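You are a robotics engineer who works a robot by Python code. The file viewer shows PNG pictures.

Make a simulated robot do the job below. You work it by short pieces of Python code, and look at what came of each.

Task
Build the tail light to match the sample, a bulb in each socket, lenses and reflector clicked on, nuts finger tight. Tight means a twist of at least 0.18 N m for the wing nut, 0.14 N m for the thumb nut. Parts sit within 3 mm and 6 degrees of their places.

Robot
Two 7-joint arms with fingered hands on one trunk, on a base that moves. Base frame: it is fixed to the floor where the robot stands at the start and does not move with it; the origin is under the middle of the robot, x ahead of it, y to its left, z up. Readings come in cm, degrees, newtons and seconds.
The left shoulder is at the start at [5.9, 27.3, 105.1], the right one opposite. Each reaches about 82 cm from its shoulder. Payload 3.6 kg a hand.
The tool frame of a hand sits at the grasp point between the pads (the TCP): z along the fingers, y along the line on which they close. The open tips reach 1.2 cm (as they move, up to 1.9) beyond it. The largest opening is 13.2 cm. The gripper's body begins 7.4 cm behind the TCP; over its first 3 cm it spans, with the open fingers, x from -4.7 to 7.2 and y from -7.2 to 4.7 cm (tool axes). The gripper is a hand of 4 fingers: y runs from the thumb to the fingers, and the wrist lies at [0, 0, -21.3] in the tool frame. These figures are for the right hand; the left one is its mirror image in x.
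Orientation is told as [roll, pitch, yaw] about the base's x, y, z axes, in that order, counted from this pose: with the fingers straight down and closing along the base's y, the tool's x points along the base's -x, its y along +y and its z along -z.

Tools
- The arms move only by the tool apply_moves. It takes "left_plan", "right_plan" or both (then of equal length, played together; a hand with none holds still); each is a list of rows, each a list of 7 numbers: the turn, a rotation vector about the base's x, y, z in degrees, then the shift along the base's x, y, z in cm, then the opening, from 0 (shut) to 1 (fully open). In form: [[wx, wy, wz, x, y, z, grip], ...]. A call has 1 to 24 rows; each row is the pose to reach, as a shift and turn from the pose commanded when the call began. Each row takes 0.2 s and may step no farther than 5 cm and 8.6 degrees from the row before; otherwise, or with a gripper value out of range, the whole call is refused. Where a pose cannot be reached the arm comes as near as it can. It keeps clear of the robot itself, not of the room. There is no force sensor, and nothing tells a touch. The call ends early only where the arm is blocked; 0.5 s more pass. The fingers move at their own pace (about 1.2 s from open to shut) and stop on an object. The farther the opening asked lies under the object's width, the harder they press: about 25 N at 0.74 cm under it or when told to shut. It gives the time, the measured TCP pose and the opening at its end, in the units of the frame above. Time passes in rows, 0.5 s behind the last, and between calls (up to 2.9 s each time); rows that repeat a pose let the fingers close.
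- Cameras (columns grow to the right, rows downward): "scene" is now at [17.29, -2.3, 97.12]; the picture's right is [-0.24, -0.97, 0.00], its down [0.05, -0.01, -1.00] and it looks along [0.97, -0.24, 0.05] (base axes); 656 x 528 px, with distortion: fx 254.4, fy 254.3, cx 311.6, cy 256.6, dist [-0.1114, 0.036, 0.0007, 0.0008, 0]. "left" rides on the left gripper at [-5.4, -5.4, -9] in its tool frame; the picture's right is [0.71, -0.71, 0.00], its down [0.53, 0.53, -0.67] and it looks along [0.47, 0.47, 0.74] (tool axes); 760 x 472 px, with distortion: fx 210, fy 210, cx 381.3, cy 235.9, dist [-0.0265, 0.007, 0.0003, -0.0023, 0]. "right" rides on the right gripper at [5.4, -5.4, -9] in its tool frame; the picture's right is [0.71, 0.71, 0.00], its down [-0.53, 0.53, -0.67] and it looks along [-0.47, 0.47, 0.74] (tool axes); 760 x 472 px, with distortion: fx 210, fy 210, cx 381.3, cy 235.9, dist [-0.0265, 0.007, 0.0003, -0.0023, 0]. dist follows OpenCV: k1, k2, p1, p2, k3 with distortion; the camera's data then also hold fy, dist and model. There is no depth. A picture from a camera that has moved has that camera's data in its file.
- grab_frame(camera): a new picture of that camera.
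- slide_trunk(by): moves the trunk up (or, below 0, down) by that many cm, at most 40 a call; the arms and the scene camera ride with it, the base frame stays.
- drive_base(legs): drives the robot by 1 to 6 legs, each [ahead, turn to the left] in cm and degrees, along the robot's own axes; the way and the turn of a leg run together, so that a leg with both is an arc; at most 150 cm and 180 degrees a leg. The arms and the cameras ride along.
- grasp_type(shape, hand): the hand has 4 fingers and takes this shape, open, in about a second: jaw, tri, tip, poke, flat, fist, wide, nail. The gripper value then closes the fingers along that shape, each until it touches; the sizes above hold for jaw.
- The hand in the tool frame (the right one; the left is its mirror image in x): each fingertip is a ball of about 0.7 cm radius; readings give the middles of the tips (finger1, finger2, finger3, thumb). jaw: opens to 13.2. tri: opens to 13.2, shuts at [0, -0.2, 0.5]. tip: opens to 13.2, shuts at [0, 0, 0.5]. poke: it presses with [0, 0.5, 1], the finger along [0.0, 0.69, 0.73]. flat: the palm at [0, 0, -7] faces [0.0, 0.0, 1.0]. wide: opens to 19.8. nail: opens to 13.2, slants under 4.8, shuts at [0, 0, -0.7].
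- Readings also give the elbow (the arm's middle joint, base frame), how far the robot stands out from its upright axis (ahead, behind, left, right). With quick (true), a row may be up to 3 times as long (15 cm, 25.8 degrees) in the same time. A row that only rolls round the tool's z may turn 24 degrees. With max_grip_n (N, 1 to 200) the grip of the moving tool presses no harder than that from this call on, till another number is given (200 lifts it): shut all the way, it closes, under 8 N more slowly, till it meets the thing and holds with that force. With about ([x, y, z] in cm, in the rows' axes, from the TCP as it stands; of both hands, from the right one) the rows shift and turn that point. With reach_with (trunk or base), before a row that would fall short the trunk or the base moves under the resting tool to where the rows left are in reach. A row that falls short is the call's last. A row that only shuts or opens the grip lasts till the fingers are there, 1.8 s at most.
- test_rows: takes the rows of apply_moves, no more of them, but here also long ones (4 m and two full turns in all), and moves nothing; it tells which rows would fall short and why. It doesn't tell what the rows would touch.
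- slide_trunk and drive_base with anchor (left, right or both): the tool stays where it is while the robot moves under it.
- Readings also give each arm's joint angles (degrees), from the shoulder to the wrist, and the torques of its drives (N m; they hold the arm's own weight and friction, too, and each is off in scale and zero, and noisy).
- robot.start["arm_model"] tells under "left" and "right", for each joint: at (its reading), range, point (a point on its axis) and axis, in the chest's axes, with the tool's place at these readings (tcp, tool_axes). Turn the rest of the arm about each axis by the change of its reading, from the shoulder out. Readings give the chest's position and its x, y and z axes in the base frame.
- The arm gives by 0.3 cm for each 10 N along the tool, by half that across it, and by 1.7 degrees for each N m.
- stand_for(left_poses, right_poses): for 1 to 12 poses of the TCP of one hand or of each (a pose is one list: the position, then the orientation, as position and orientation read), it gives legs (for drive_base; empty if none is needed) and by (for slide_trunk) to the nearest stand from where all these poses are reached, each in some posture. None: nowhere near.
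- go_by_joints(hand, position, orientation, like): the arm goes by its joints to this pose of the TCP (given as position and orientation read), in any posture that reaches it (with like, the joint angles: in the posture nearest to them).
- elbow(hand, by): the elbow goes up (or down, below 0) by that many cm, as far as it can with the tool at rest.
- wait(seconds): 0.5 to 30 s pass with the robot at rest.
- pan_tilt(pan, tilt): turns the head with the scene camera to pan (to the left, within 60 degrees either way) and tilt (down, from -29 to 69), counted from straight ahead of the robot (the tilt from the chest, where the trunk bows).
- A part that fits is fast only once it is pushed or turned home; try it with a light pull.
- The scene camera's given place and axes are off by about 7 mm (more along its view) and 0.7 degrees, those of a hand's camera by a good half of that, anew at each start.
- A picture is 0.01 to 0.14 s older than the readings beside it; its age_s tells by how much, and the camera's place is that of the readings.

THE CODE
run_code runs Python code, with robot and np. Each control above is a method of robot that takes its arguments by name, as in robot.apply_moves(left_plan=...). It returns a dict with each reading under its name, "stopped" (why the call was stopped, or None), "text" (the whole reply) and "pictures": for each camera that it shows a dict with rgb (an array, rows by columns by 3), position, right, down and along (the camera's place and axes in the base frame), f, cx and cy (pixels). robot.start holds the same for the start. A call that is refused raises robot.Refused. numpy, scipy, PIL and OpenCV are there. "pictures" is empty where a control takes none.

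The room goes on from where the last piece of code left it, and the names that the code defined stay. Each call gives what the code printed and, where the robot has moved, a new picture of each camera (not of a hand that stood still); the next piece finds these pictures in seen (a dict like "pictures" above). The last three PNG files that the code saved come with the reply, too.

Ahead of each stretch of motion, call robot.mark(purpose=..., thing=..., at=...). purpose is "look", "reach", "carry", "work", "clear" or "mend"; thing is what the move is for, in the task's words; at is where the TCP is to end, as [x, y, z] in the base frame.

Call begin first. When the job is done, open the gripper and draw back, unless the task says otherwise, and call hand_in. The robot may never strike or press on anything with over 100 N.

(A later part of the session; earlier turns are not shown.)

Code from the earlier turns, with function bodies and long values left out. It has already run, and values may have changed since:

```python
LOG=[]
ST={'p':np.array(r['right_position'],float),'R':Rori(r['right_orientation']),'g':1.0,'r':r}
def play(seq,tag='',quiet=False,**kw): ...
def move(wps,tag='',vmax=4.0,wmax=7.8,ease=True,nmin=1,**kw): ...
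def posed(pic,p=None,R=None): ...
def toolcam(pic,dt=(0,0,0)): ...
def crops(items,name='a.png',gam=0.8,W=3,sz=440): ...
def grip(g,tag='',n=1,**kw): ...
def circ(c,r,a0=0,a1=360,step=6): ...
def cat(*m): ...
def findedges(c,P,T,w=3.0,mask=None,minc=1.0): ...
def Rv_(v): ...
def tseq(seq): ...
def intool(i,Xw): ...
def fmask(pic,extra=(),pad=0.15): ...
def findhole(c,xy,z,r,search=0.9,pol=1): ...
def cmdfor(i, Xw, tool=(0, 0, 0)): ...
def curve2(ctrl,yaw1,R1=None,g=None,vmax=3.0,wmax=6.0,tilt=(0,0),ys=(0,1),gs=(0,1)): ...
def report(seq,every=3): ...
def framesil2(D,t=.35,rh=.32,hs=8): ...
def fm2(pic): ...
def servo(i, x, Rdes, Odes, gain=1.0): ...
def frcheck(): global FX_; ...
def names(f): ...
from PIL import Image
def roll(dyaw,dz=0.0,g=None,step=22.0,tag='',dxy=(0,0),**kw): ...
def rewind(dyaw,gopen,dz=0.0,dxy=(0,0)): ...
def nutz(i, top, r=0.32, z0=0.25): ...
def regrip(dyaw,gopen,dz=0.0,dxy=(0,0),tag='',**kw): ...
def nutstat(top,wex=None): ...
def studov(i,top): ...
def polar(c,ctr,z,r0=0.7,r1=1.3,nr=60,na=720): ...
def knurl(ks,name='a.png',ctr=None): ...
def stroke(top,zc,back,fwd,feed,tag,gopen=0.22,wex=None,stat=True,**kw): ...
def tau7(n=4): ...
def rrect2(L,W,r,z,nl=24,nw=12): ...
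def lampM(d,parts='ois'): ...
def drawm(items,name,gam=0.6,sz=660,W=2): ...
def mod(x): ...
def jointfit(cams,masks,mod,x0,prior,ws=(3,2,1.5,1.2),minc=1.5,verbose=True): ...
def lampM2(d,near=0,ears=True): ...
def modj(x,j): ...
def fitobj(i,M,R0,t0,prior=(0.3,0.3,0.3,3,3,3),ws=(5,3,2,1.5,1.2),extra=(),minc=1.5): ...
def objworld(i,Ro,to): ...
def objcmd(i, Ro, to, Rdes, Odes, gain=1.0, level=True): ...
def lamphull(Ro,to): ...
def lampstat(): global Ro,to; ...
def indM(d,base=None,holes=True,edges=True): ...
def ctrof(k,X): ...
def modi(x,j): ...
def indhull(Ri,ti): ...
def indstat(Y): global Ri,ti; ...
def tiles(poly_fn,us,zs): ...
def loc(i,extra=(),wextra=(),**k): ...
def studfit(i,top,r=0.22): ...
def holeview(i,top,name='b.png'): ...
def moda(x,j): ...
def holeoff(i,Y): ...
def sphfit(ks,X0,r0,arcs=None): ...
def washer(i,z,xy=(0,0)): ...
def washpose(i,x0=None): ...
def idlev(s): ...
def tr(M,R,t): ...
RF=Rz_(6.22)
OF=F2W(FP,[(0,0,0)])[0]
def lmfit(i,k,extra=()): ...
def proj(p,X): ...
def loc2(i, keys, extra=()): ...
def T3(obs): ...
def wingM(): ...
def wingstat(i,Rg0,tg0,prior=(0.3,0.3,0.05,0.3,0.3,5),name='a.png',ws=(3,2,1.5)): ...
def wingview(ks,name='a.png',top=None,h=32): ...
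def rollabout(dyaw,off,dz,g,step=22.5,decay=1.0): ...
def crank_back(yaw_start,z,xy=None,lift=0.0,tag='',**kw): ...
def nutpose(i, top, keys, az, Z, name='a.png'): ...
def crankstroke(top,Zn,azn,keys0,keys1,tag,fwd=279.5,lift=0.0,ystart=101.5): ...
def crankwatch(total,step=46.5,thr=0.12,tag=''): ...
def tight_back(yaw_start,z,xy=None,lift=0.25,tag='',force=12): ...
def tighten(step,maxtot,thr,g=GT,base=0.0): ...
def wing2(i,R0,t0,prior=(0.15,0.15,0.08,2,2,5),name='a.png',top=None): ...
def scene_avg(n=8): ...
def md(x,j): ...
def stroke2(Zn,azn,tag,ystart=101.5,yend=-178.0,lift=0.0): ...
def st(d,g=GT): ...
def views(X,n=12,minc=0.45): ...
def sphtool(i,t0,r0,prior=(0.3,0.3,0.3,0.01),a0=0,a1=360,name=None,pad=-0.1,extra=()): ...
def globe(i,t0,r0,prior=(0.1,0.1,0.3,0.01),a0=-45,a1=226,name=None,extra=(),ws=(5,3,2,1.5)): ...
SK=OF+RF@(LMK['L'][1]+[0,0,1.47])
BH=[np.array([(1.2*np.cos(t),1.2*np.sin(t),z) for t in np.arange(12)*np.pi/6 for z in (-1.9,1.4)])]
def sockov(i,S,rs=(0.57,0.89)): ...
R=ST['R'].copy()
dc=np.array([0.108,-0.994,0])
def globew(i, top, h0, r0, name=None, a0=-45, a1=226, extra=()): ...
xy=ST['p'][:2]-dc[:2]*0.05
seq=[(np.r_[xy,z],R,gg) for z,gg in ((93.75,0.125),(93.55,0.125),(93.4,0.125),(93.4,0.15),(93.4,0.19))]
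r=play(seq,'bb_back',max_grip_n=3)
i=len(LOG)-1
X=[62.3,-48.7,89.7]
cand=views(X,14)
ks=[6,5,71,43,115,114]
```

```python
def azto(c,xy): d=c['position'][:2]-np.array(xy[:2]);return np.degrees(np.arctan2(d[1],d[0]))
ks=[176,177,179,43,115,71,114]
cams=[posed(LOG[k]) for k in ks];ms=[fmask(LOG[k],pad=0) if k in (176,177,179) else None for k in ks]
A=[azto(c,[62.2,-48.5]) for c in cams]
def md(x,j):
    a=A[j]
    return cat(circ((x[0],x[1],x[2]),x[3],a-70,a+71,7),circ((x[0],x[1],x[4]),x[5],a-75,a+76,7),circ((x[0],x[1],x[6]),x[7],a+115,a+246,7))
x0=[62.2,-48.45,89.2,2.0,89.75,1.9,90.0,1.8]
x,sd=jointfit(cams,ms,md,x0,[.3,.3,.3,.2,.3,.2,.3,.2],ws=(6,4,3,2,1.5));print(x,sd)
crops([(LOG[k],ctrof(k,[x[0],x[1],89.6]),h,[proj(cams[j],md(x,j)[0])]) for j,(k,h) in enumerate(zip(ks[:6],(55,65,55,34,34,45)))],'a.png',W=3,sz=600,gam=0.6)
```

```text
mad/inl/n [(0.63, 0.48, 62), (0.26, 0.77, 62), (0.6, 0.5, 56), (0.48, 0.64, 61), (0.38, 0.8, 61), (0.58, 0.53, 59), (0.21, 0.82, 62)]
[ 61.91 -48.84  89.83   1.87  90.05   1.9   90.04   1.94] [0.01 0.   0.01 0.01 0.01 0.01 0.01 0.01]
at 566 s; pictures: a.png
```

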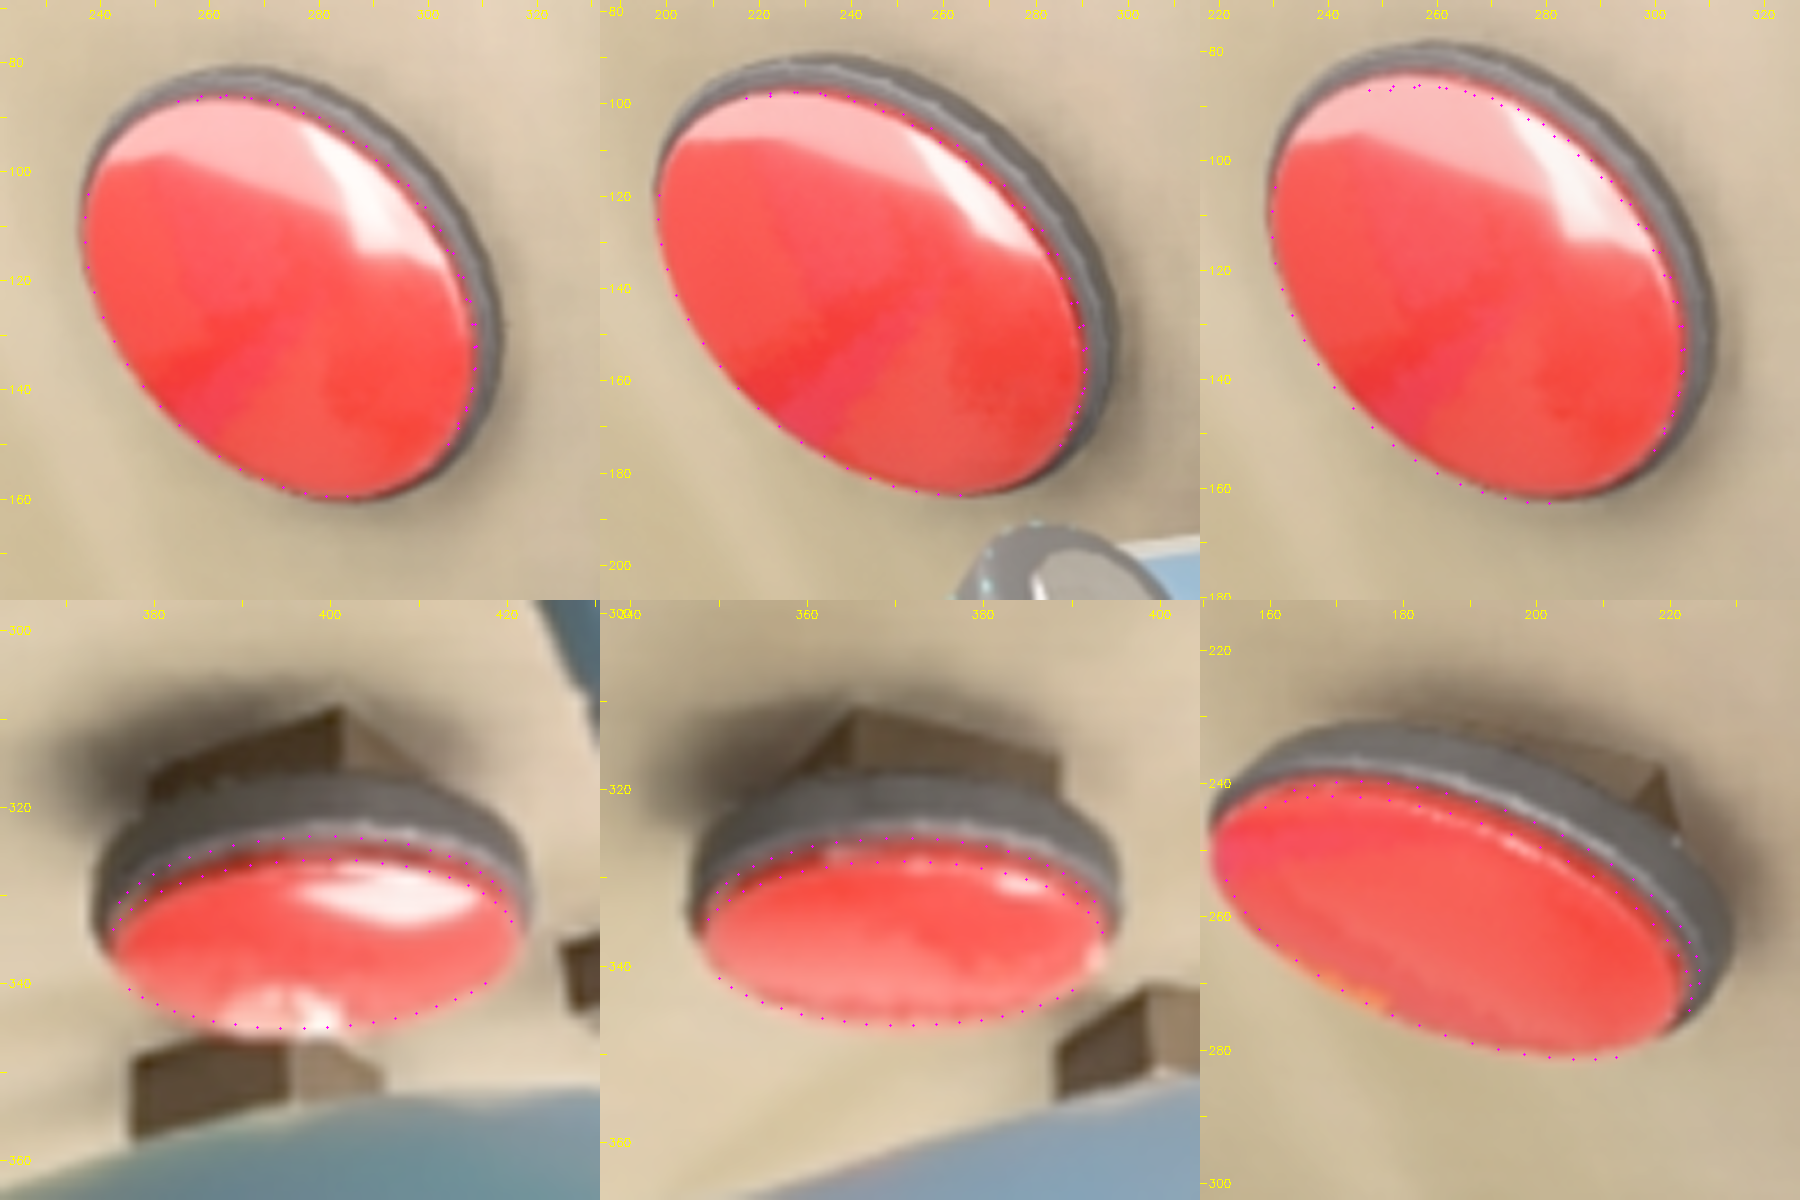

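```python
x0=[61.91,-48.84,89.35,2.05,89.85,1.9,90.04,1.94]
x,sd=jointfit(cams,ms,md,x0,[.1,.1,.2,.1,.1,.1,.1,.1],ws=(2.5,2,1.5));print(x,sd)
crops([(LOG[k],ctrof(k,[x[0],x[1],89.6]),h,[proj(cams[j],md(x,j)[0])]) for j,(k,h) in enumerate(zip(ks[:6],(55,65,55,34,34,45)))],'a.png',W=3,sz=500,gam=0.6)
xrf=x.copy()
Image.fromarray(np.vstack([LOG[k]['rgb'] for k in (161,155)])).resize((1330,1652),Image.BICUBIC).save('b.png')
print([ (k,LOG[k].get('tag')) for k in range(0,6)])
```

```text
mad/inl/n [(0.38, 0.58, 60), (0.15, 0.9, 62), (0.72, 0.47, 60), (0.31, 0.7, 61), (0.24, 0.87, 62), (0.62, 0.5, 62), (0.22, 0.81, 62)]
[ 61.91 -48.86  89.38   2.08  89.85   1.88  90.05   1.94] [0.   0.   0.01 0.01 0.01 0.01 0.01 0.01]
[(0, 'sample'), (1, 'fixA'), (2, 'fixB'), (3, 'partsA'), (4, 'partsB'), (5, 'sp1_hover')]
at 566 s; pictures: a.png, b.png
```

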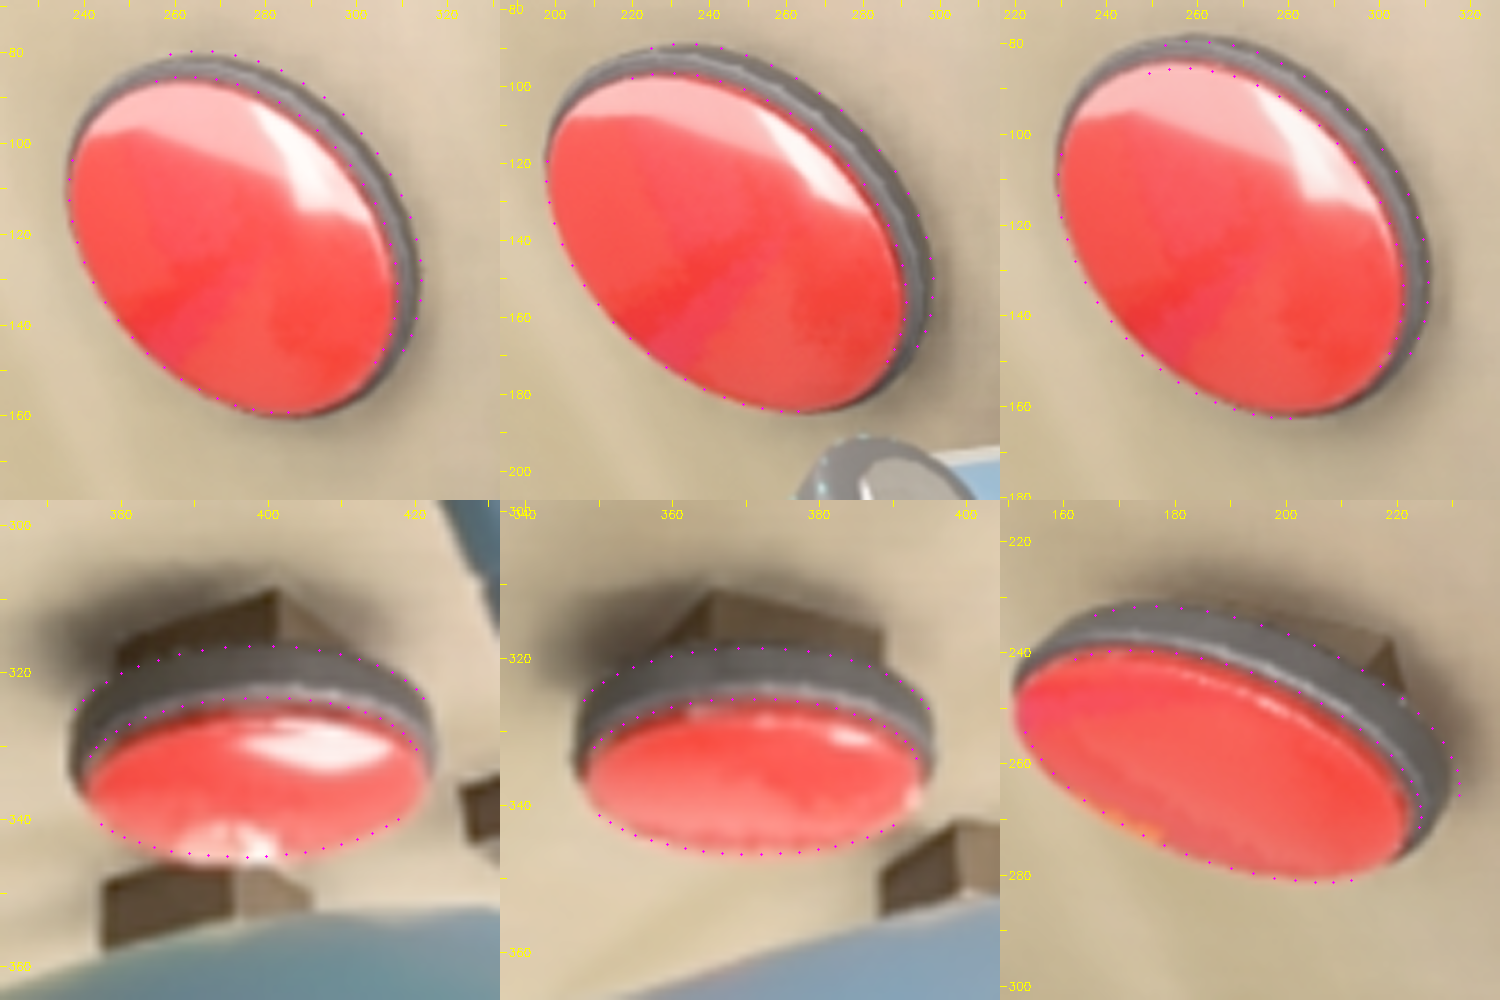

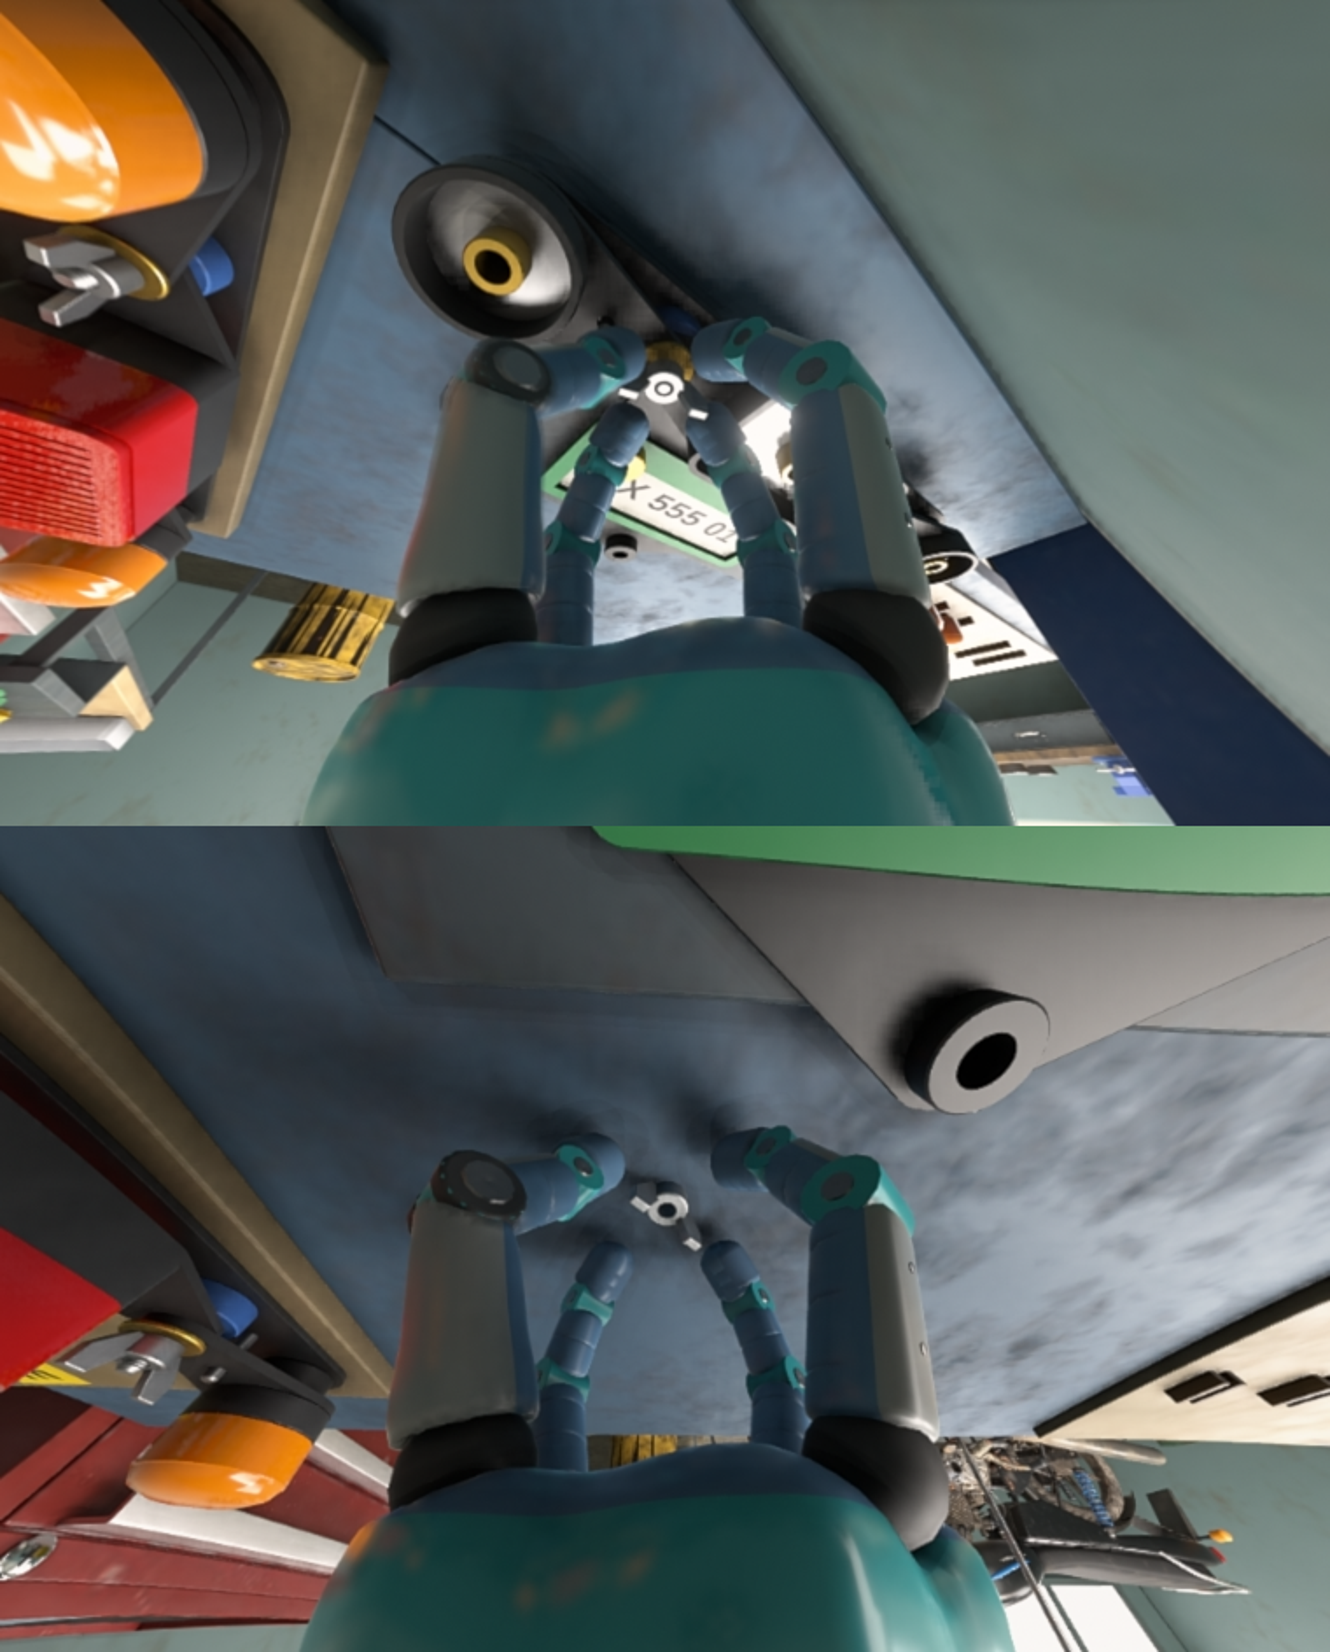

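```python
RFC=np.array([61.91,-48.86,89.38])
p0=ST['p'].copy();R0=ST['R'].copy();g0=ST['g']
pre=[(p0+[0,0,0.6],R0,0.21),(p0+[0,0,1.8],R0,0.22),(p0+[0,0,3.2],R0,0.24)]
ST['p'],ST['R'],ST['g']=pre[-1]
seq=curve2([(p0[0]-3,p0[1],100),(56,4,100),(56,-35,100),(RFC[0],RFC[1],98),(RFC[0],RFC[1],92.6)],0,g=0.42,vmax=3.8)
ST['p'],ST['R'],ST['g']=p0,R0,g0
report(pre+seq,4)
assert tseq(pre+seq)
robot.mark(purpose='clear',thing='big bulb',at=[float(v) for v in pre[-1][0].round(1)])
r=play(pre,'bb_rel',max_grip_n=6,quiet=True)
robot.mark(purpose='reach',thing='reflector',at=[61.9,-48.9,90.1])
r=play(seq,'rf_hover')
i=len(LOG)-1
def RFM(a): return cat(circ((0,0,0),2.08,a-70,a+71,5),circ((0,0,0.47),1.88,a-75,a+76,5),circ((0,0,0.67),1.94,a+115,a+246,5))
c=posed(LOG[i]);a=azto(c,RFC)
x,sd=jointfit([c],[fmask(LOG[i],pad=0)],lambda x,j:tr(RFM(a),np.eye(3),x),RFC,[.2,.2,.05],ws=(3,2,1.5));print(x,sd)
crops([(LOG[i],ctrof(i,RFC),50,[proj(c,RFM(a)[0]+x)]),(LOG[i-1],ctrof(i-1,SK),50,[])],'a.png',W=2,sz=660)
```

```text
rows 22 test True maxstep [ 6.  6.  4. 11. 19.  5. 14.] wall [44.4 48.2] ikerr 0.01
[[  37.   88.  -94.   76.  115.  -35.  -70.    0.   72.   -7.  138.]
 [  42.   99.  -97.   96.  100.  -34.  -52.    0.   72.  -10.  143.]
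 [  35.  109. -103.  127.   54.  -27.   -7.    0.   72.  -14.  147.]
 [  19.  110. -117.  137.  -17.  -28.   48.    0.   72.  -16.  147.]
 [  -3.   96. -127.  125.  -60.  -47.   82.    0.   73.  -18.  140.]
 [ -21.   75. -127.   95.  -72.  -60.  102.    0.   70.  -25.  131.]
 [ -22.   72. -126.   90.  -71.  -59.  104.    0.   69.  -26.  130.]]
t 571.3 stop None pos [61.88, -49.19, 92.85] ori [0.2, -0.2, 51.1] open 5.31 jaw
   q [-26.7, 73.9, -119.1, 90.5, -74.3, -56.5, 103.4] tau [-7.05, 10.92, -4.63, 1.3, 0.12, 0.05, -0.07] elb [69.72, -26.63, 130.73] chest [13.13, -16.23, 139.13]
   err [-0.03 -0.33  0.25] [ 0.28  0.03 -0.1 ] pic 195
  mad/inl/n [(0.15, 0.79, 87)]
[ 61.88 -48.89  89.28] [0.01 0.01 0.02]
at 571 s; pictures: scene, right, a.png
```

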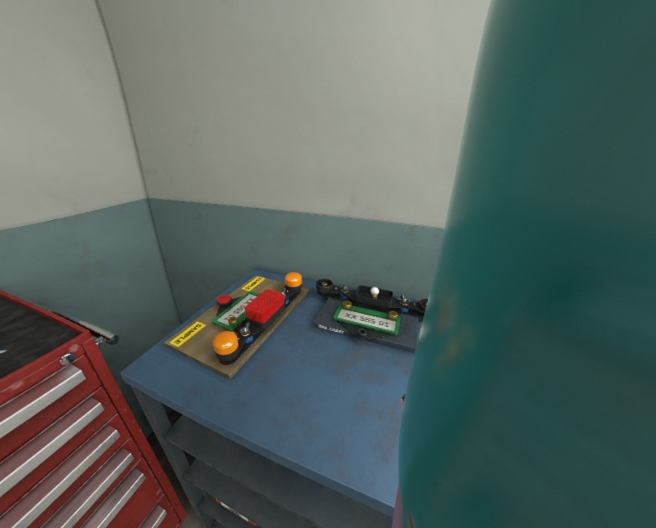

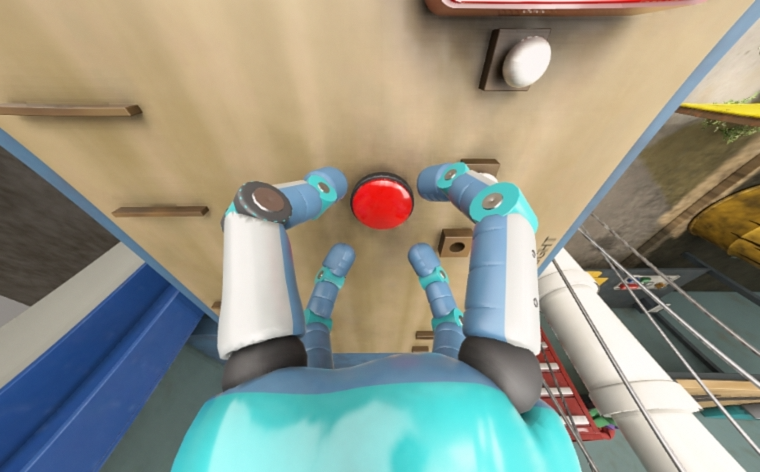

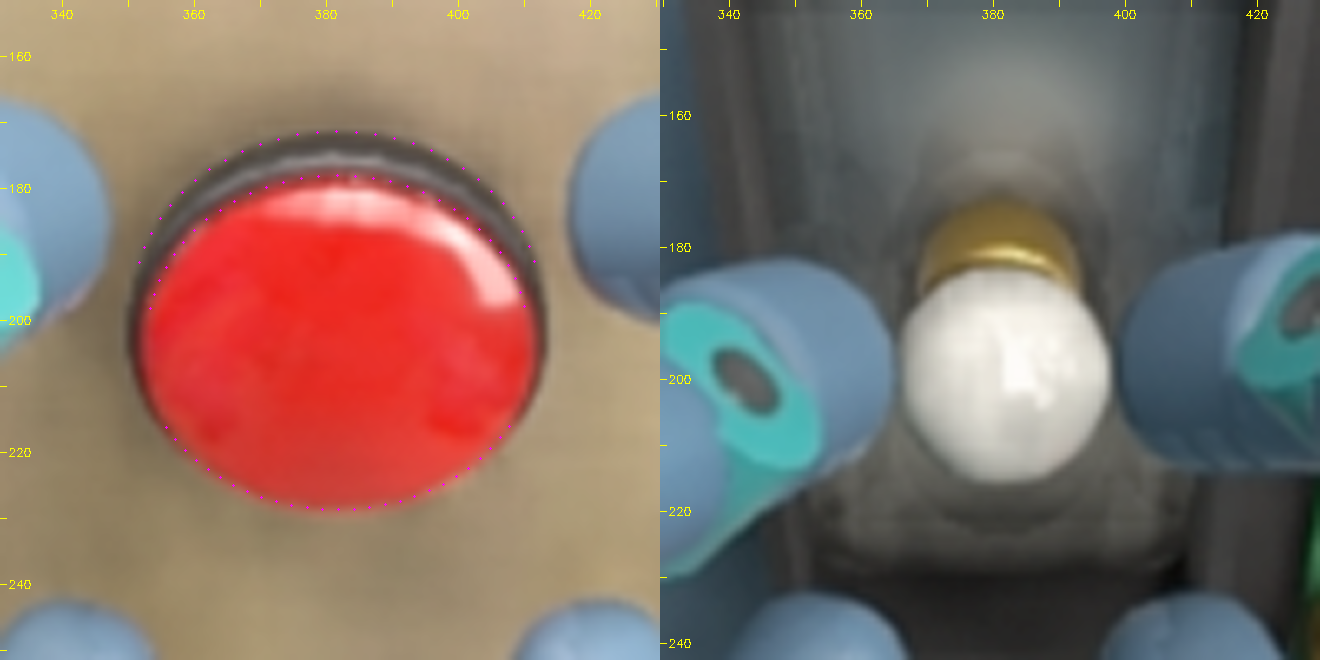

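```python
print(LOG[i]['ep']-LOG[i]['cp0'])
p=cmdfor(i,[x[0],x[1],89.32],(0,0,0.72));print(p)
p[:2]=ST['p'][:2]+0.7*(p[:2]-ST['p'][:2])
r=move([(p,None,0.37)],'rf_low',vmax=1.0);print(r['right_fingertips'])
i=len(LOG)-1
Rf0=LOG[i]['eR'].T
MRF=RFM(azto(posed(LOG[i]),RFC))
Ro,to=fitobj(i,MRF,Rf0,[0,0,0.72],prior=(0.3,0.3,0.2,0.3,0.3,0.01),ws=(4,3,2,1.5))
def showobj(i,M,Ro,to,name='a.png',h=50,extra=(),uv=(381,222),gam=0.8):
    c=toolcam(LOG[i]);crops([(LOG[i],uv,h,[proj(c,M[0]@Ro.T+to)]+[proj(c,e) for e in extra])],name,W=1,sz=720,gam=gam)
showobj(i,MRF,Ro,to)
```

```text
[ 0.02 -0.11  0.02]
[ 61.85 -48.79  90.02]
t 572.5 stop None pos [61.82, -49.09, 90.3] ori [0.1, -0.2, 51.1] open 4.9 jaw
   q [-26.3, 70.5, -117.7, 86.3, -73.0, -54.4, 104.3] tau [-7.06, 9.95, -4.39, 1.15, 0.07, 0.05, -0.06] elb [68.72, -26.85, 129.25] chest [13.12, -16.27, 139.13]
   err [-0.05 -0.28  0.28] [ 0.22 -0.05 -0.1 ] pic 196
[[3.09, 0.0, 0.54], [0.03, 3.04, 0.55], [-3.17, -0.09, 0.56], [0.01, -3.09, 0.52]]
  mad/inl/n [(0.19, 0.78, 65)]
  obj t [-0.04  0.03  0.74] rot [ 0.23 -0.02 -0.  ] sd [0.02 0.02 0.04 0.49 0.27 0.01]
at 572 s; pictures: scene, right, a.png
```

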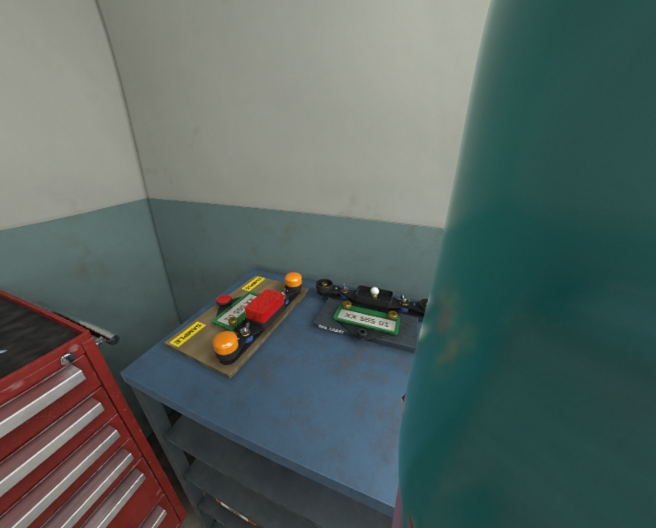

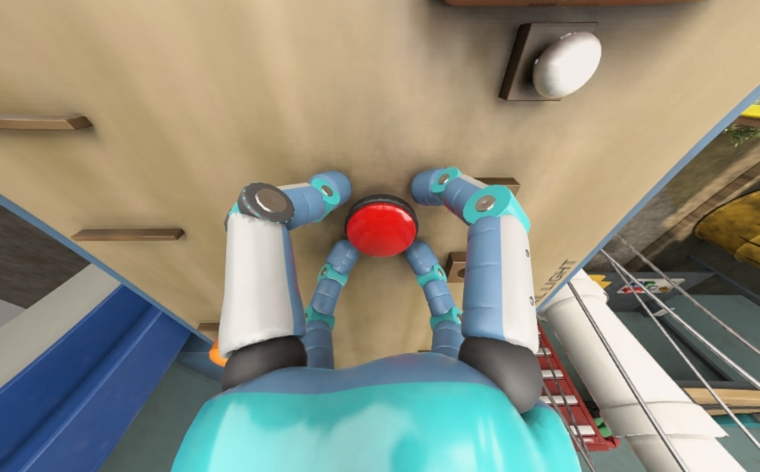

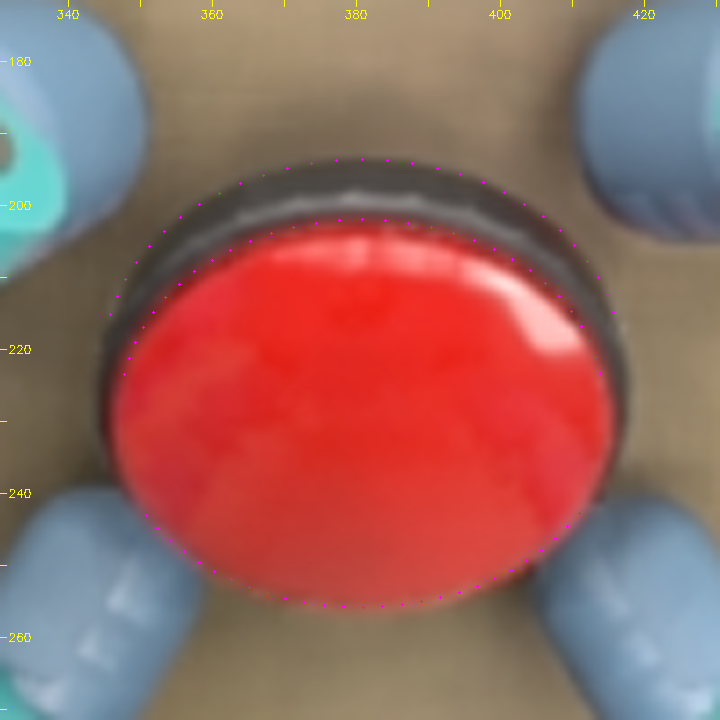

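```python
r=grip(0.28,'rf_grip',max_grip_n=5);print(r['right_fingertips'])
robot.mark(purpose='carry',thing='reflector',at=[66.56,6.97,91.6])
p=ST['p'].copy();R=ST['R'].copy()
r=play([(p+[0,0,z],R,0.28) for z in (0.3,0.8,1.5,2.6)],'rf_lift');print(r['right_fingertips'])
i=len(LOG)-1
Ro1,to1=fitobj(i-1,MRF,Ro,to,prior=(0.2,0.2,0.2,2,2,0.01),ws=(4,3,2,1.5))
Ro,to=fitobj(i,MRF,Ro1,to1,prior=(0.2,0.2,0.2,2,2,0.01),ws=(4,3,2,1.5))
showobj(i,MRF,Ro,to,h=60,uv=(381,212))
```

```text
t 573.6 stop None pos [61.81, -49.07, 90.29] ori [0.1, -0.1, 51.1] open 4.05 jaw
   q [-26.2, 70.5, -117.7, 86.3, -73.0, -54.3, 104.3] tau [-7.71, 10.23, -4.59, 1.08, 0.03, -0.04, -0.05] elb [68.72, -26.85, 129.25] chest [13.12, -16.27, 139.13]
   err [-0.06 -0.26  0.27] [ 0.14  0.02 -0.1 ] pic 197
[[2.65, 0.01, 0.55], [-0.01, 2.59, 0.42], [-2.63, 0.02, 0.52], [0.0, -2.65, 0.53]]
t 574.8 stop None pos [61.81, -48.99, 92.96] ori [0.1, 0.0, 50.9] open 4.2 jaw
   q [-27.0, 74.1, -118.2, 90.9, -74.2, -55.9, 102.9] tau [-7.5, 10.55, -4.64, 0.91, 0.0, -0.06, -0.03] elb [69.8, -26.71, 131.4] chest [13.12, -16.26, 139.13]
   err [-0.06 -0.18  0.34] [ 0.06  0.08 -0.3 ] pic 198
[[2.52, -0.04, 0.49], [-0.01, 2.59, 0.42], [-2.63, 0.02, 0.52], [0.01, -2.57, 0.39]]
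  mad/inl/n [(0.12, 0.88, 40)]
  obj t [ 0.08 -0.07  0.46] rot [ 1.45  0.36 -0.  ] sd [0.03 0.03 0.05 0.71 0.69 0.01]
  mad/inl/n [(0.13, 0.88, 34)]
  obj t [-0.15  0.13  0.8 ] rot [-4.2  -2.17 -0.  ] sd [0.07 0.06 0.1  0.98 0.97 0.01]
at 575 s; pictures: scene, right, a.png
```

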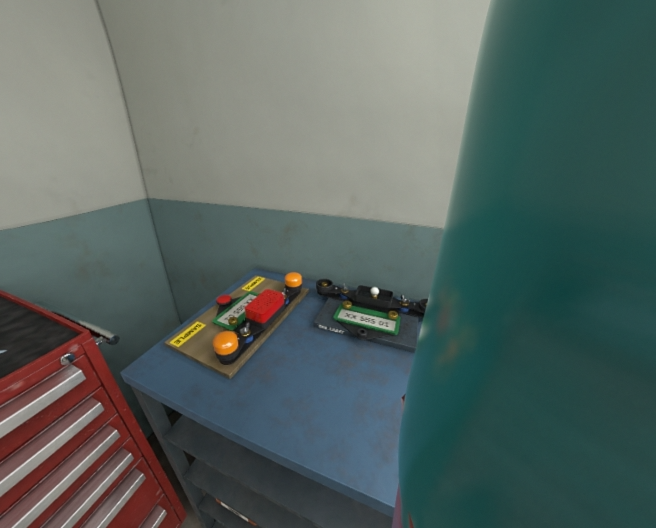

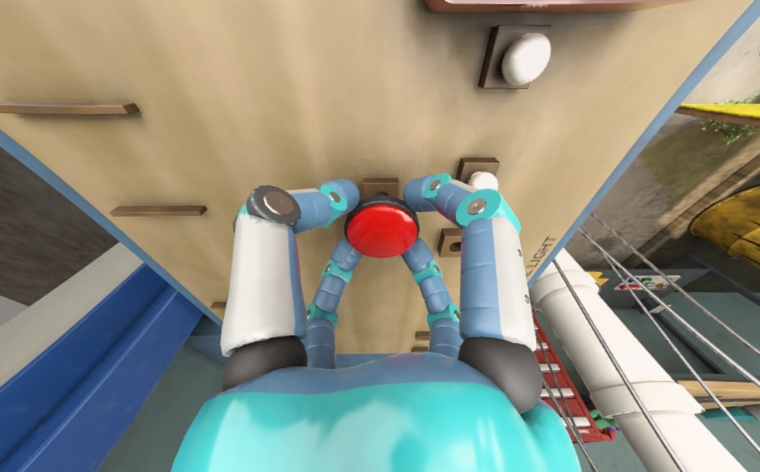

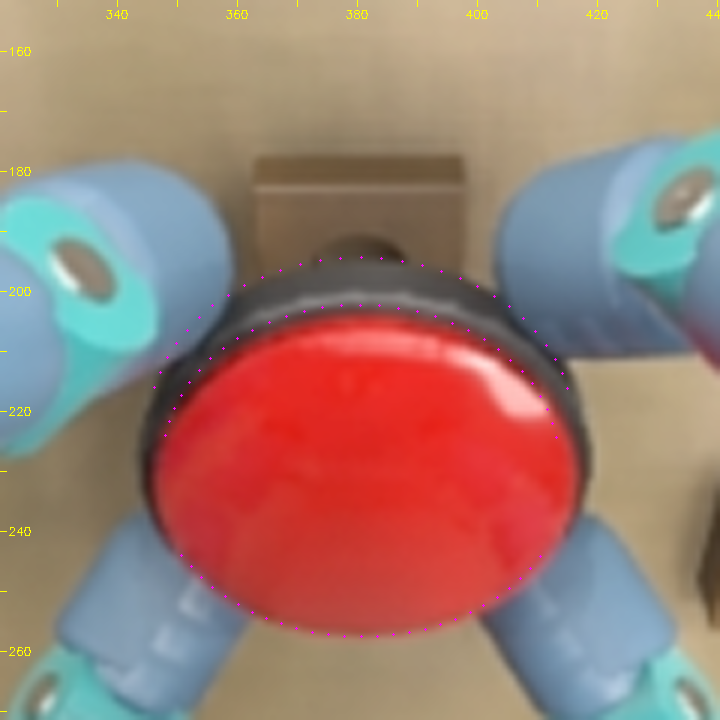

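```python
def template(i,M,Ro,to,w=2.0,mask=None,minc=2.5):
    # snap the model's points on to the edges seen in picture i (pose known); result in the object's frame
    c=toolcam(LOG[i]);P=M[0]@Ro.T+to;T=M[1]@Ro.T
    E,n,ok,g=findedges(c,P,T,w,mask,minc)
    d=((E-proj(c,P))*n).sum(1)
    V=P-c['position'];V/=np.linalg.norm(V,axis=1,keepdims=True);N=np.cross(V,T);N/=np.linalg.norm(N,axis=1,keepdims=True)
    k=((proj(c,P+0.01*N)-proj(c,P))*n).sum(1)/0.01
    P2=P+N*(d/k)[:,None]
    return ((P2-to)@Ro)[ok],M[1][ok]
def fitobj2(i,M,R0,t0,prior,mask=None,ws=(3,2,1.5,1.2)):
    c=toolcam(LOG[i])
    def md(x,j): return tr(M,Rv_(x[3:6])@R0,x[:3])
    x,sd=jointfit([c],[mask],md,np.r_[t0,0,0,0],prior,ws=ws)
    R=Rv_(x[3:6])@R0
    print('  obj t',x[:3].round(3),'axis tilt in tool',np.degrees(-R[:2,2]).round(2),'sd',sd.round(3))
    return R,x[:3].copy()
a=azto(posed(LOG[196]),RFC)
MR=cat(circ((0,0,0),2.08,a-30,a+31,4),circ((0,0,0),2.08,a-82,a-60,4),circ((0,0,0),2.08,a+62,a+84,4),
       circ((0,0,0.42),2.08,a-104,a-80,4),circ((0,0,0.42),2.08,a+82,a+106,4),
       circ((0,0,0.47),1.88,a-72,a+73,4),circ((0,0,0.67),1.94,a+112,a+249,4))
R196=LOG[196]['eR'].T;t196=np.array([-0.04,0.03,0.74])
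MRT=template(196,MR,R196,t196,w=1.5)
for k in (195,196,197,198):
    Ro,to=fitobj2(k,MRT,R196,t196 if k>195 else intool(195,[61.88,-48.89,89.28]),(0.2,0.2,0.2,3,3,0.01))
showobj(198,MRT,Ro,to,h=50)
```

```text
mad/inl/n [(0.21, 0.84, 106)]
  obj t [0.03 0.04 3.27] axis tilt in tool [ 0.91 -0.82] sd [0.01 0.01 0.03 0.56 0.51 0.01]
  mad/inl/n [(0.0, 1.0, 112)]
  obj t [-0.04  0.03  0.74] axis tilt in tool [ 0.13 -0.09] sd [0.01 0.01 0.01 0.2  0.2  0.01]
  mad/inl/n [(0.13, 0.93, 112)]
  obj t [0.02 0.02 0.59] axis tilt in tool [-0.15 -0.31] sd [0.01 0.01 0.02 0.27 0.28 0.01]
  mad/inl/n [(0.15, 0.94, 111)]
  obj t [0.01 0.02 0.56] axis tilt in tool [ 0.03 -1.15] sd [0.01 0.01 0.02 0.28 0.27 0.01]
at 575 s; pictures: a.png
```

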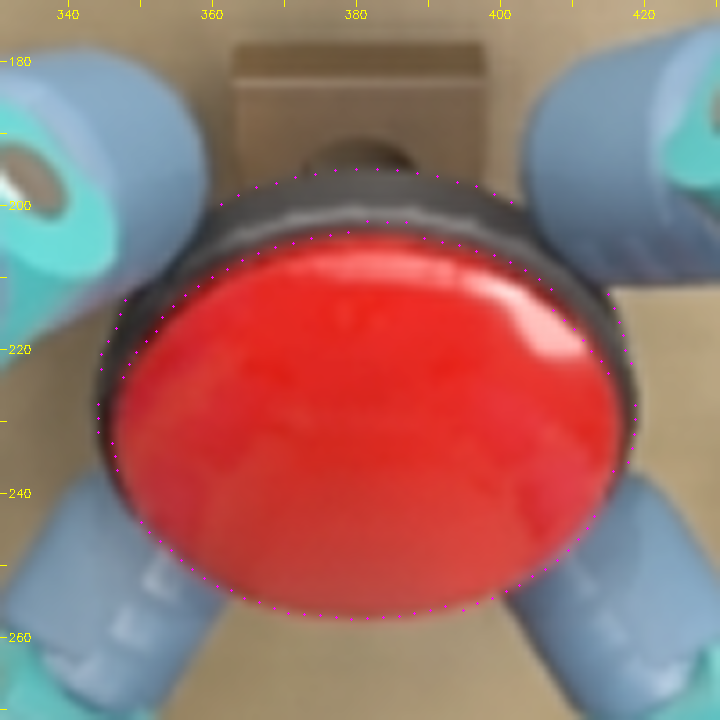

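```python
BO=OF+RF@np.array([-13.77,0,1.11]);print(BO)
for k in (180,181,186,188,189,193,158,159,160):
    f=findhole(posed(LOG[k]),BO[:2],BO[2],0.51,search=0.4);print(k,(RF.T@(f['c']-OF)).round(3),round(f['r'],3),round(f['mad'],3))
p0=ST['p'].copy()
pe=BO+[0,0,to[2]+0.9+1.9]
seq=curve2([(p0[0],p0[1],98),(56,-25,98),(58,4,98),(pe[0],pe[1],97),pe],0,vmax=3.4)
report(seq,4)
```

```text
[66.56  6.97 90.8 ]
180 [-13.75   0.01   1.11] 0.513 0.006
181 [-13.74  -0.01   1.11] 0.512 0.007
186 [-13.76   0.02   1.11] 0.515 0.008
188 [-13.73   0.01   1.11] 0.513 0.007
189 [-13.74   0.05   1.11] 0.513 0.007
193 [-13.75   0.04   1.11] 0.516 0.007
158 [-13.71   0.06   1.11] 0.503 0.009
159 [-13.73   0.03   1.11] 0.502 0.011
160 [-13.73   0.05   1.11] 0.506 0.009
rows 19 test True maxstep [ 6.  5.  1.  8. 13.  3.  9.] wall [30.6 34.4] ikerr 0.01
[[ -26.   77. -119.   95.  -74.  -56.  101.    0.   70.  -26.  132.]
 [ -12.   94. -117.  122.  -61.  -46.   82.    0.   72.  -20.  139.]
 [   8.  104. -113.  136.  -28.  -34.   57.    0.   72.  -16.  144.]
 [  30.  104. -108.  135.   23.  -32.   22.    0.   72.  -14.  145.]
 [  47.   96. -105.  117.   63.  -33.   -8.    0.   72.   -9.  143.]
 [  48.   91. -106.  106.   74.  -31.  -19.    0.   72.   -6.  141.]]
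at 575 s; pictures: scene
```

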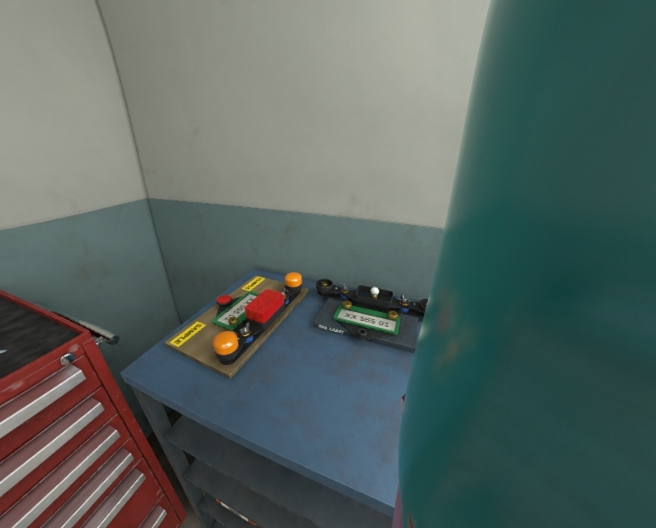

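```python
BO=OF+RF@np.array([-13.745,0.03,1.11])
r=play(seq,'rf_over');print(r['right_fingertips'])
i=len(LOG)-1
RH=[np.array([(2.2*np.cos(t),2.2*np.sin(t),z) for t in np.arange(16)*np.pi/8 for z in (-0.3,0.8)])]
loc2(i,['L','N1','N2'],RH)
Ro,to=fitobj2(i,MRT,Ro,to,(0.2,0.2,0.2,3,3,0.01))
showobj(i,MRT,Ro,to,h=55,uv=(381,210),extra=[sockov(i,BO,(0.51,1.15))])
print('boss in tool',intool(i,BO))
```

```text
t 579.1 stop None pos [66.64, 6.98, 94.42] ori [0.1, -0.1, 51.1] open 4.16 jaw
   q [47.8, 91.3, -105.6, 106.5, 74.1, -30.9, -19.0] tau [5.13, 8.54, 2.95, 0.77, -0.06, -0.12, 0.01] elb [71.94, -6.6, 140.93] chest [13.17, -16.3, 139.29]
   err [0.08 0.01 0.26] [ 0.14  0.02 -0.1 ] pic 199
[[2.52, -0.04, 0.49], [-0.01, 2.59, 0.42], [-2.52, 0.03, 0.45], [0.06, -2.64, 0.51]]
 pic 199 rf_over [ 0.1  -0.03 -0.    0.09  0.06 -0.25] sd [0.02 0.02 0.03] 43 mad 0.26
  loc2 shift [-0.    0.09  0.03] sd [0.01 0.01 0.01] ep-cmd [0.23 0.09 0.04]
  mad/inl/n [(0.25, 0.85, 109)]
  obj t [ 0.01 -0.05  0.48] axis tilt in tool [-2.54 -1.07] sd [0.01 0.02 0.02 0.38 0.34 0.01]
boss in tool [0.19 0.11 3.4 ]
at 579 s; pictures: scene, right, a.png
```

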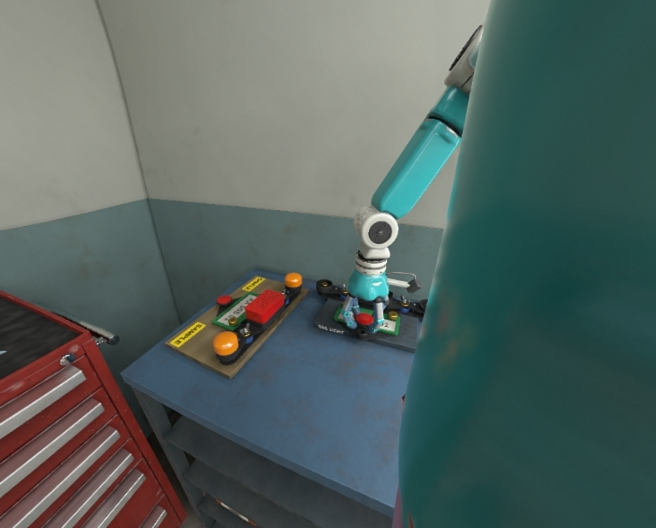

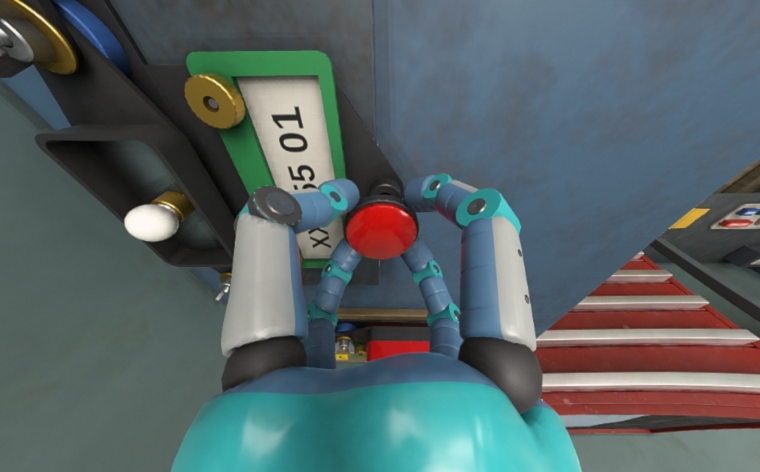

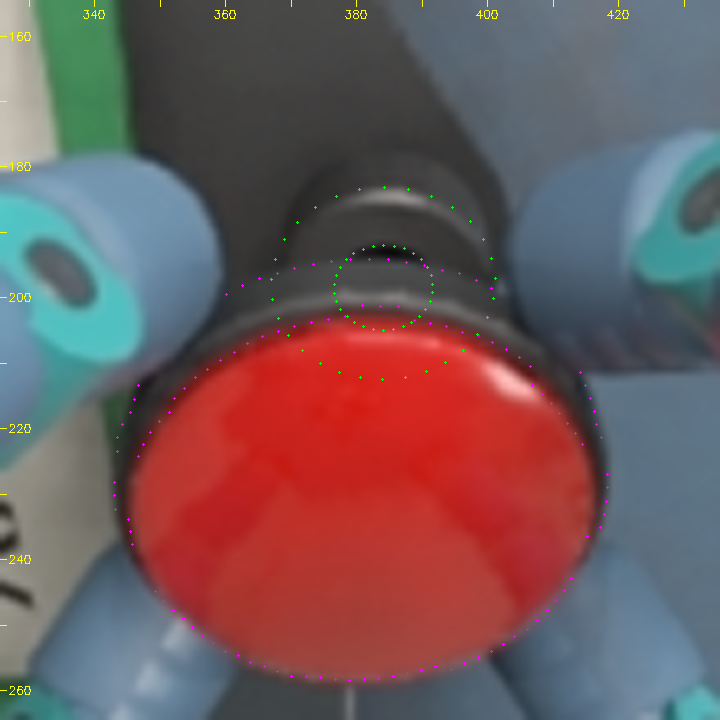

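```python
tp=to+Ro@np.array([0,0,-0.92])
p=cmdfor(i,BO+[0,0,0.25],tp);p[:2]=ST['p'][:2]+0.8*(p[:2]-ST['p'][:2]);print(tp,p-ST['p'])
r=move([(p,None,None)],'rf_near',vmax=0.7);print(r['right_fingertips'])
i=len(LOG)-1
loc2(i,['L','N1','N2'],RH)
Ro,to=fitobj2(i,MRT,Ro,to,(0.2,0.2,0.2,3,3,0.01))
showobj(i,MRT,Ro,to,h=55,uv=(381,210),extra=[sockov(i,BO,(0.51,1.15))])
tp=to+Ro@np.array([0,0,-0.92]);print('boss in tool',intool(i,BO),'peg tip',tp)
```

```text
[-0.03 -0.07  1.4 ] [-0.22 -0.03 -1.75]
t 580.4 stop None pos [66.33, 6.83, 92.58] ori [0.1, -0.1, 51.1] open 3.85 jaw
   q [46.0, 88.4, -105.5, 104.4, 71.7, -29.5, -16.4] tau [5.86, 9.58, 2.64, 0.75, 0.01, -0.1, -0.02] elb [71.64, -6.1, 139.44] chest [13.17, -16.28, 139.29]
   err [-0.01 -0.1   0.17] [ 0.14  0.02 -0.1 ] pic 200
[[1.78, 0.04, 0.25], [-0.03, 2.17, 0.28], [-1.84, -0.01, 0.09], [0.04, -2.26, 0.4]]
 pic 200 rf_near [ 0.12 -0.06 -0.11  0.08  0.04 -0.04] sd [0.01 0.02 0.03] 40 mad 0.19
  loc2 shift [-0.14 -0.    0.17] sd [0.01 0.01 0.01] ep-cmd [ 0.01 -0.04  0.06]
  mad/inl/n [(0.45, 0.63, 67)]
  obj t [ 0.06 -0.12  0.35] axis tilt in tool [-0.41 -5.83] sd [0.02 0.02 0.03 0.46 0.45 0.01]
boss in tool [-0.23 -0.12  1.66] peg tip [ 0.05 -0.21  1.27]
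at 580 s; pictures: scene, right, a.png
```

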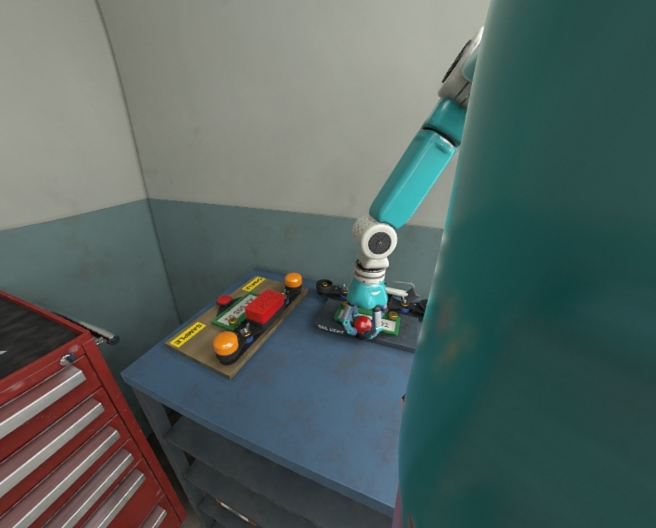

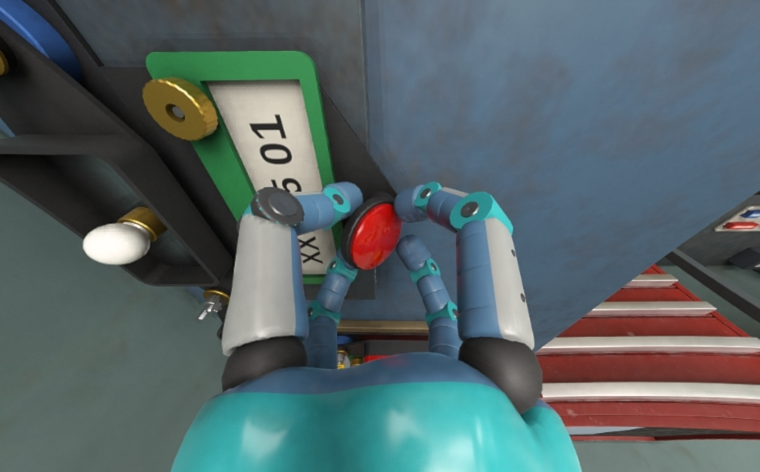

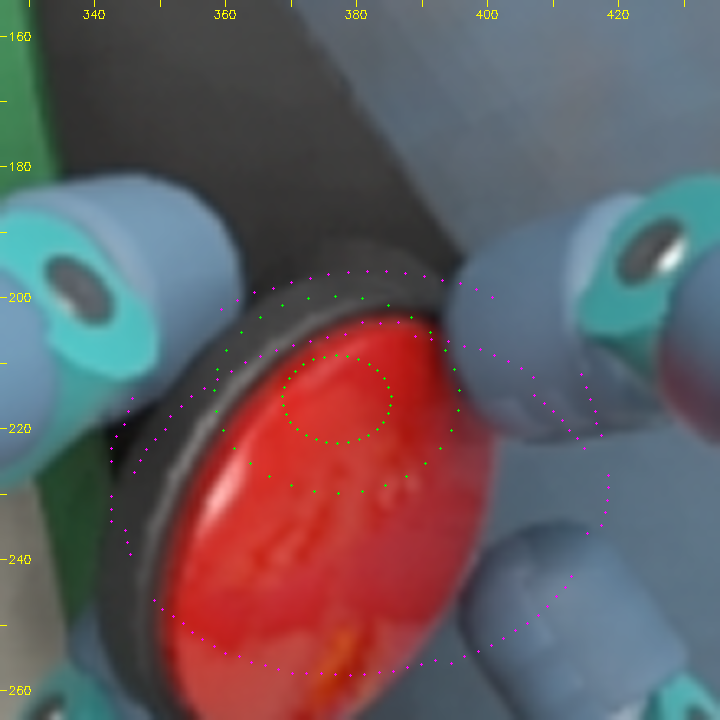

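```python
S=scene_avg()
i=200;c=toolcam(LOG[i])
crops([(LOG[i],(378,232),55,[]),(S,proj(S,BO+[0,0,1]).ravel(),22,[])],'b.png',W=2,sz=760,gam=0.6)
```

```text
at 580 s; pictures: b.png
```

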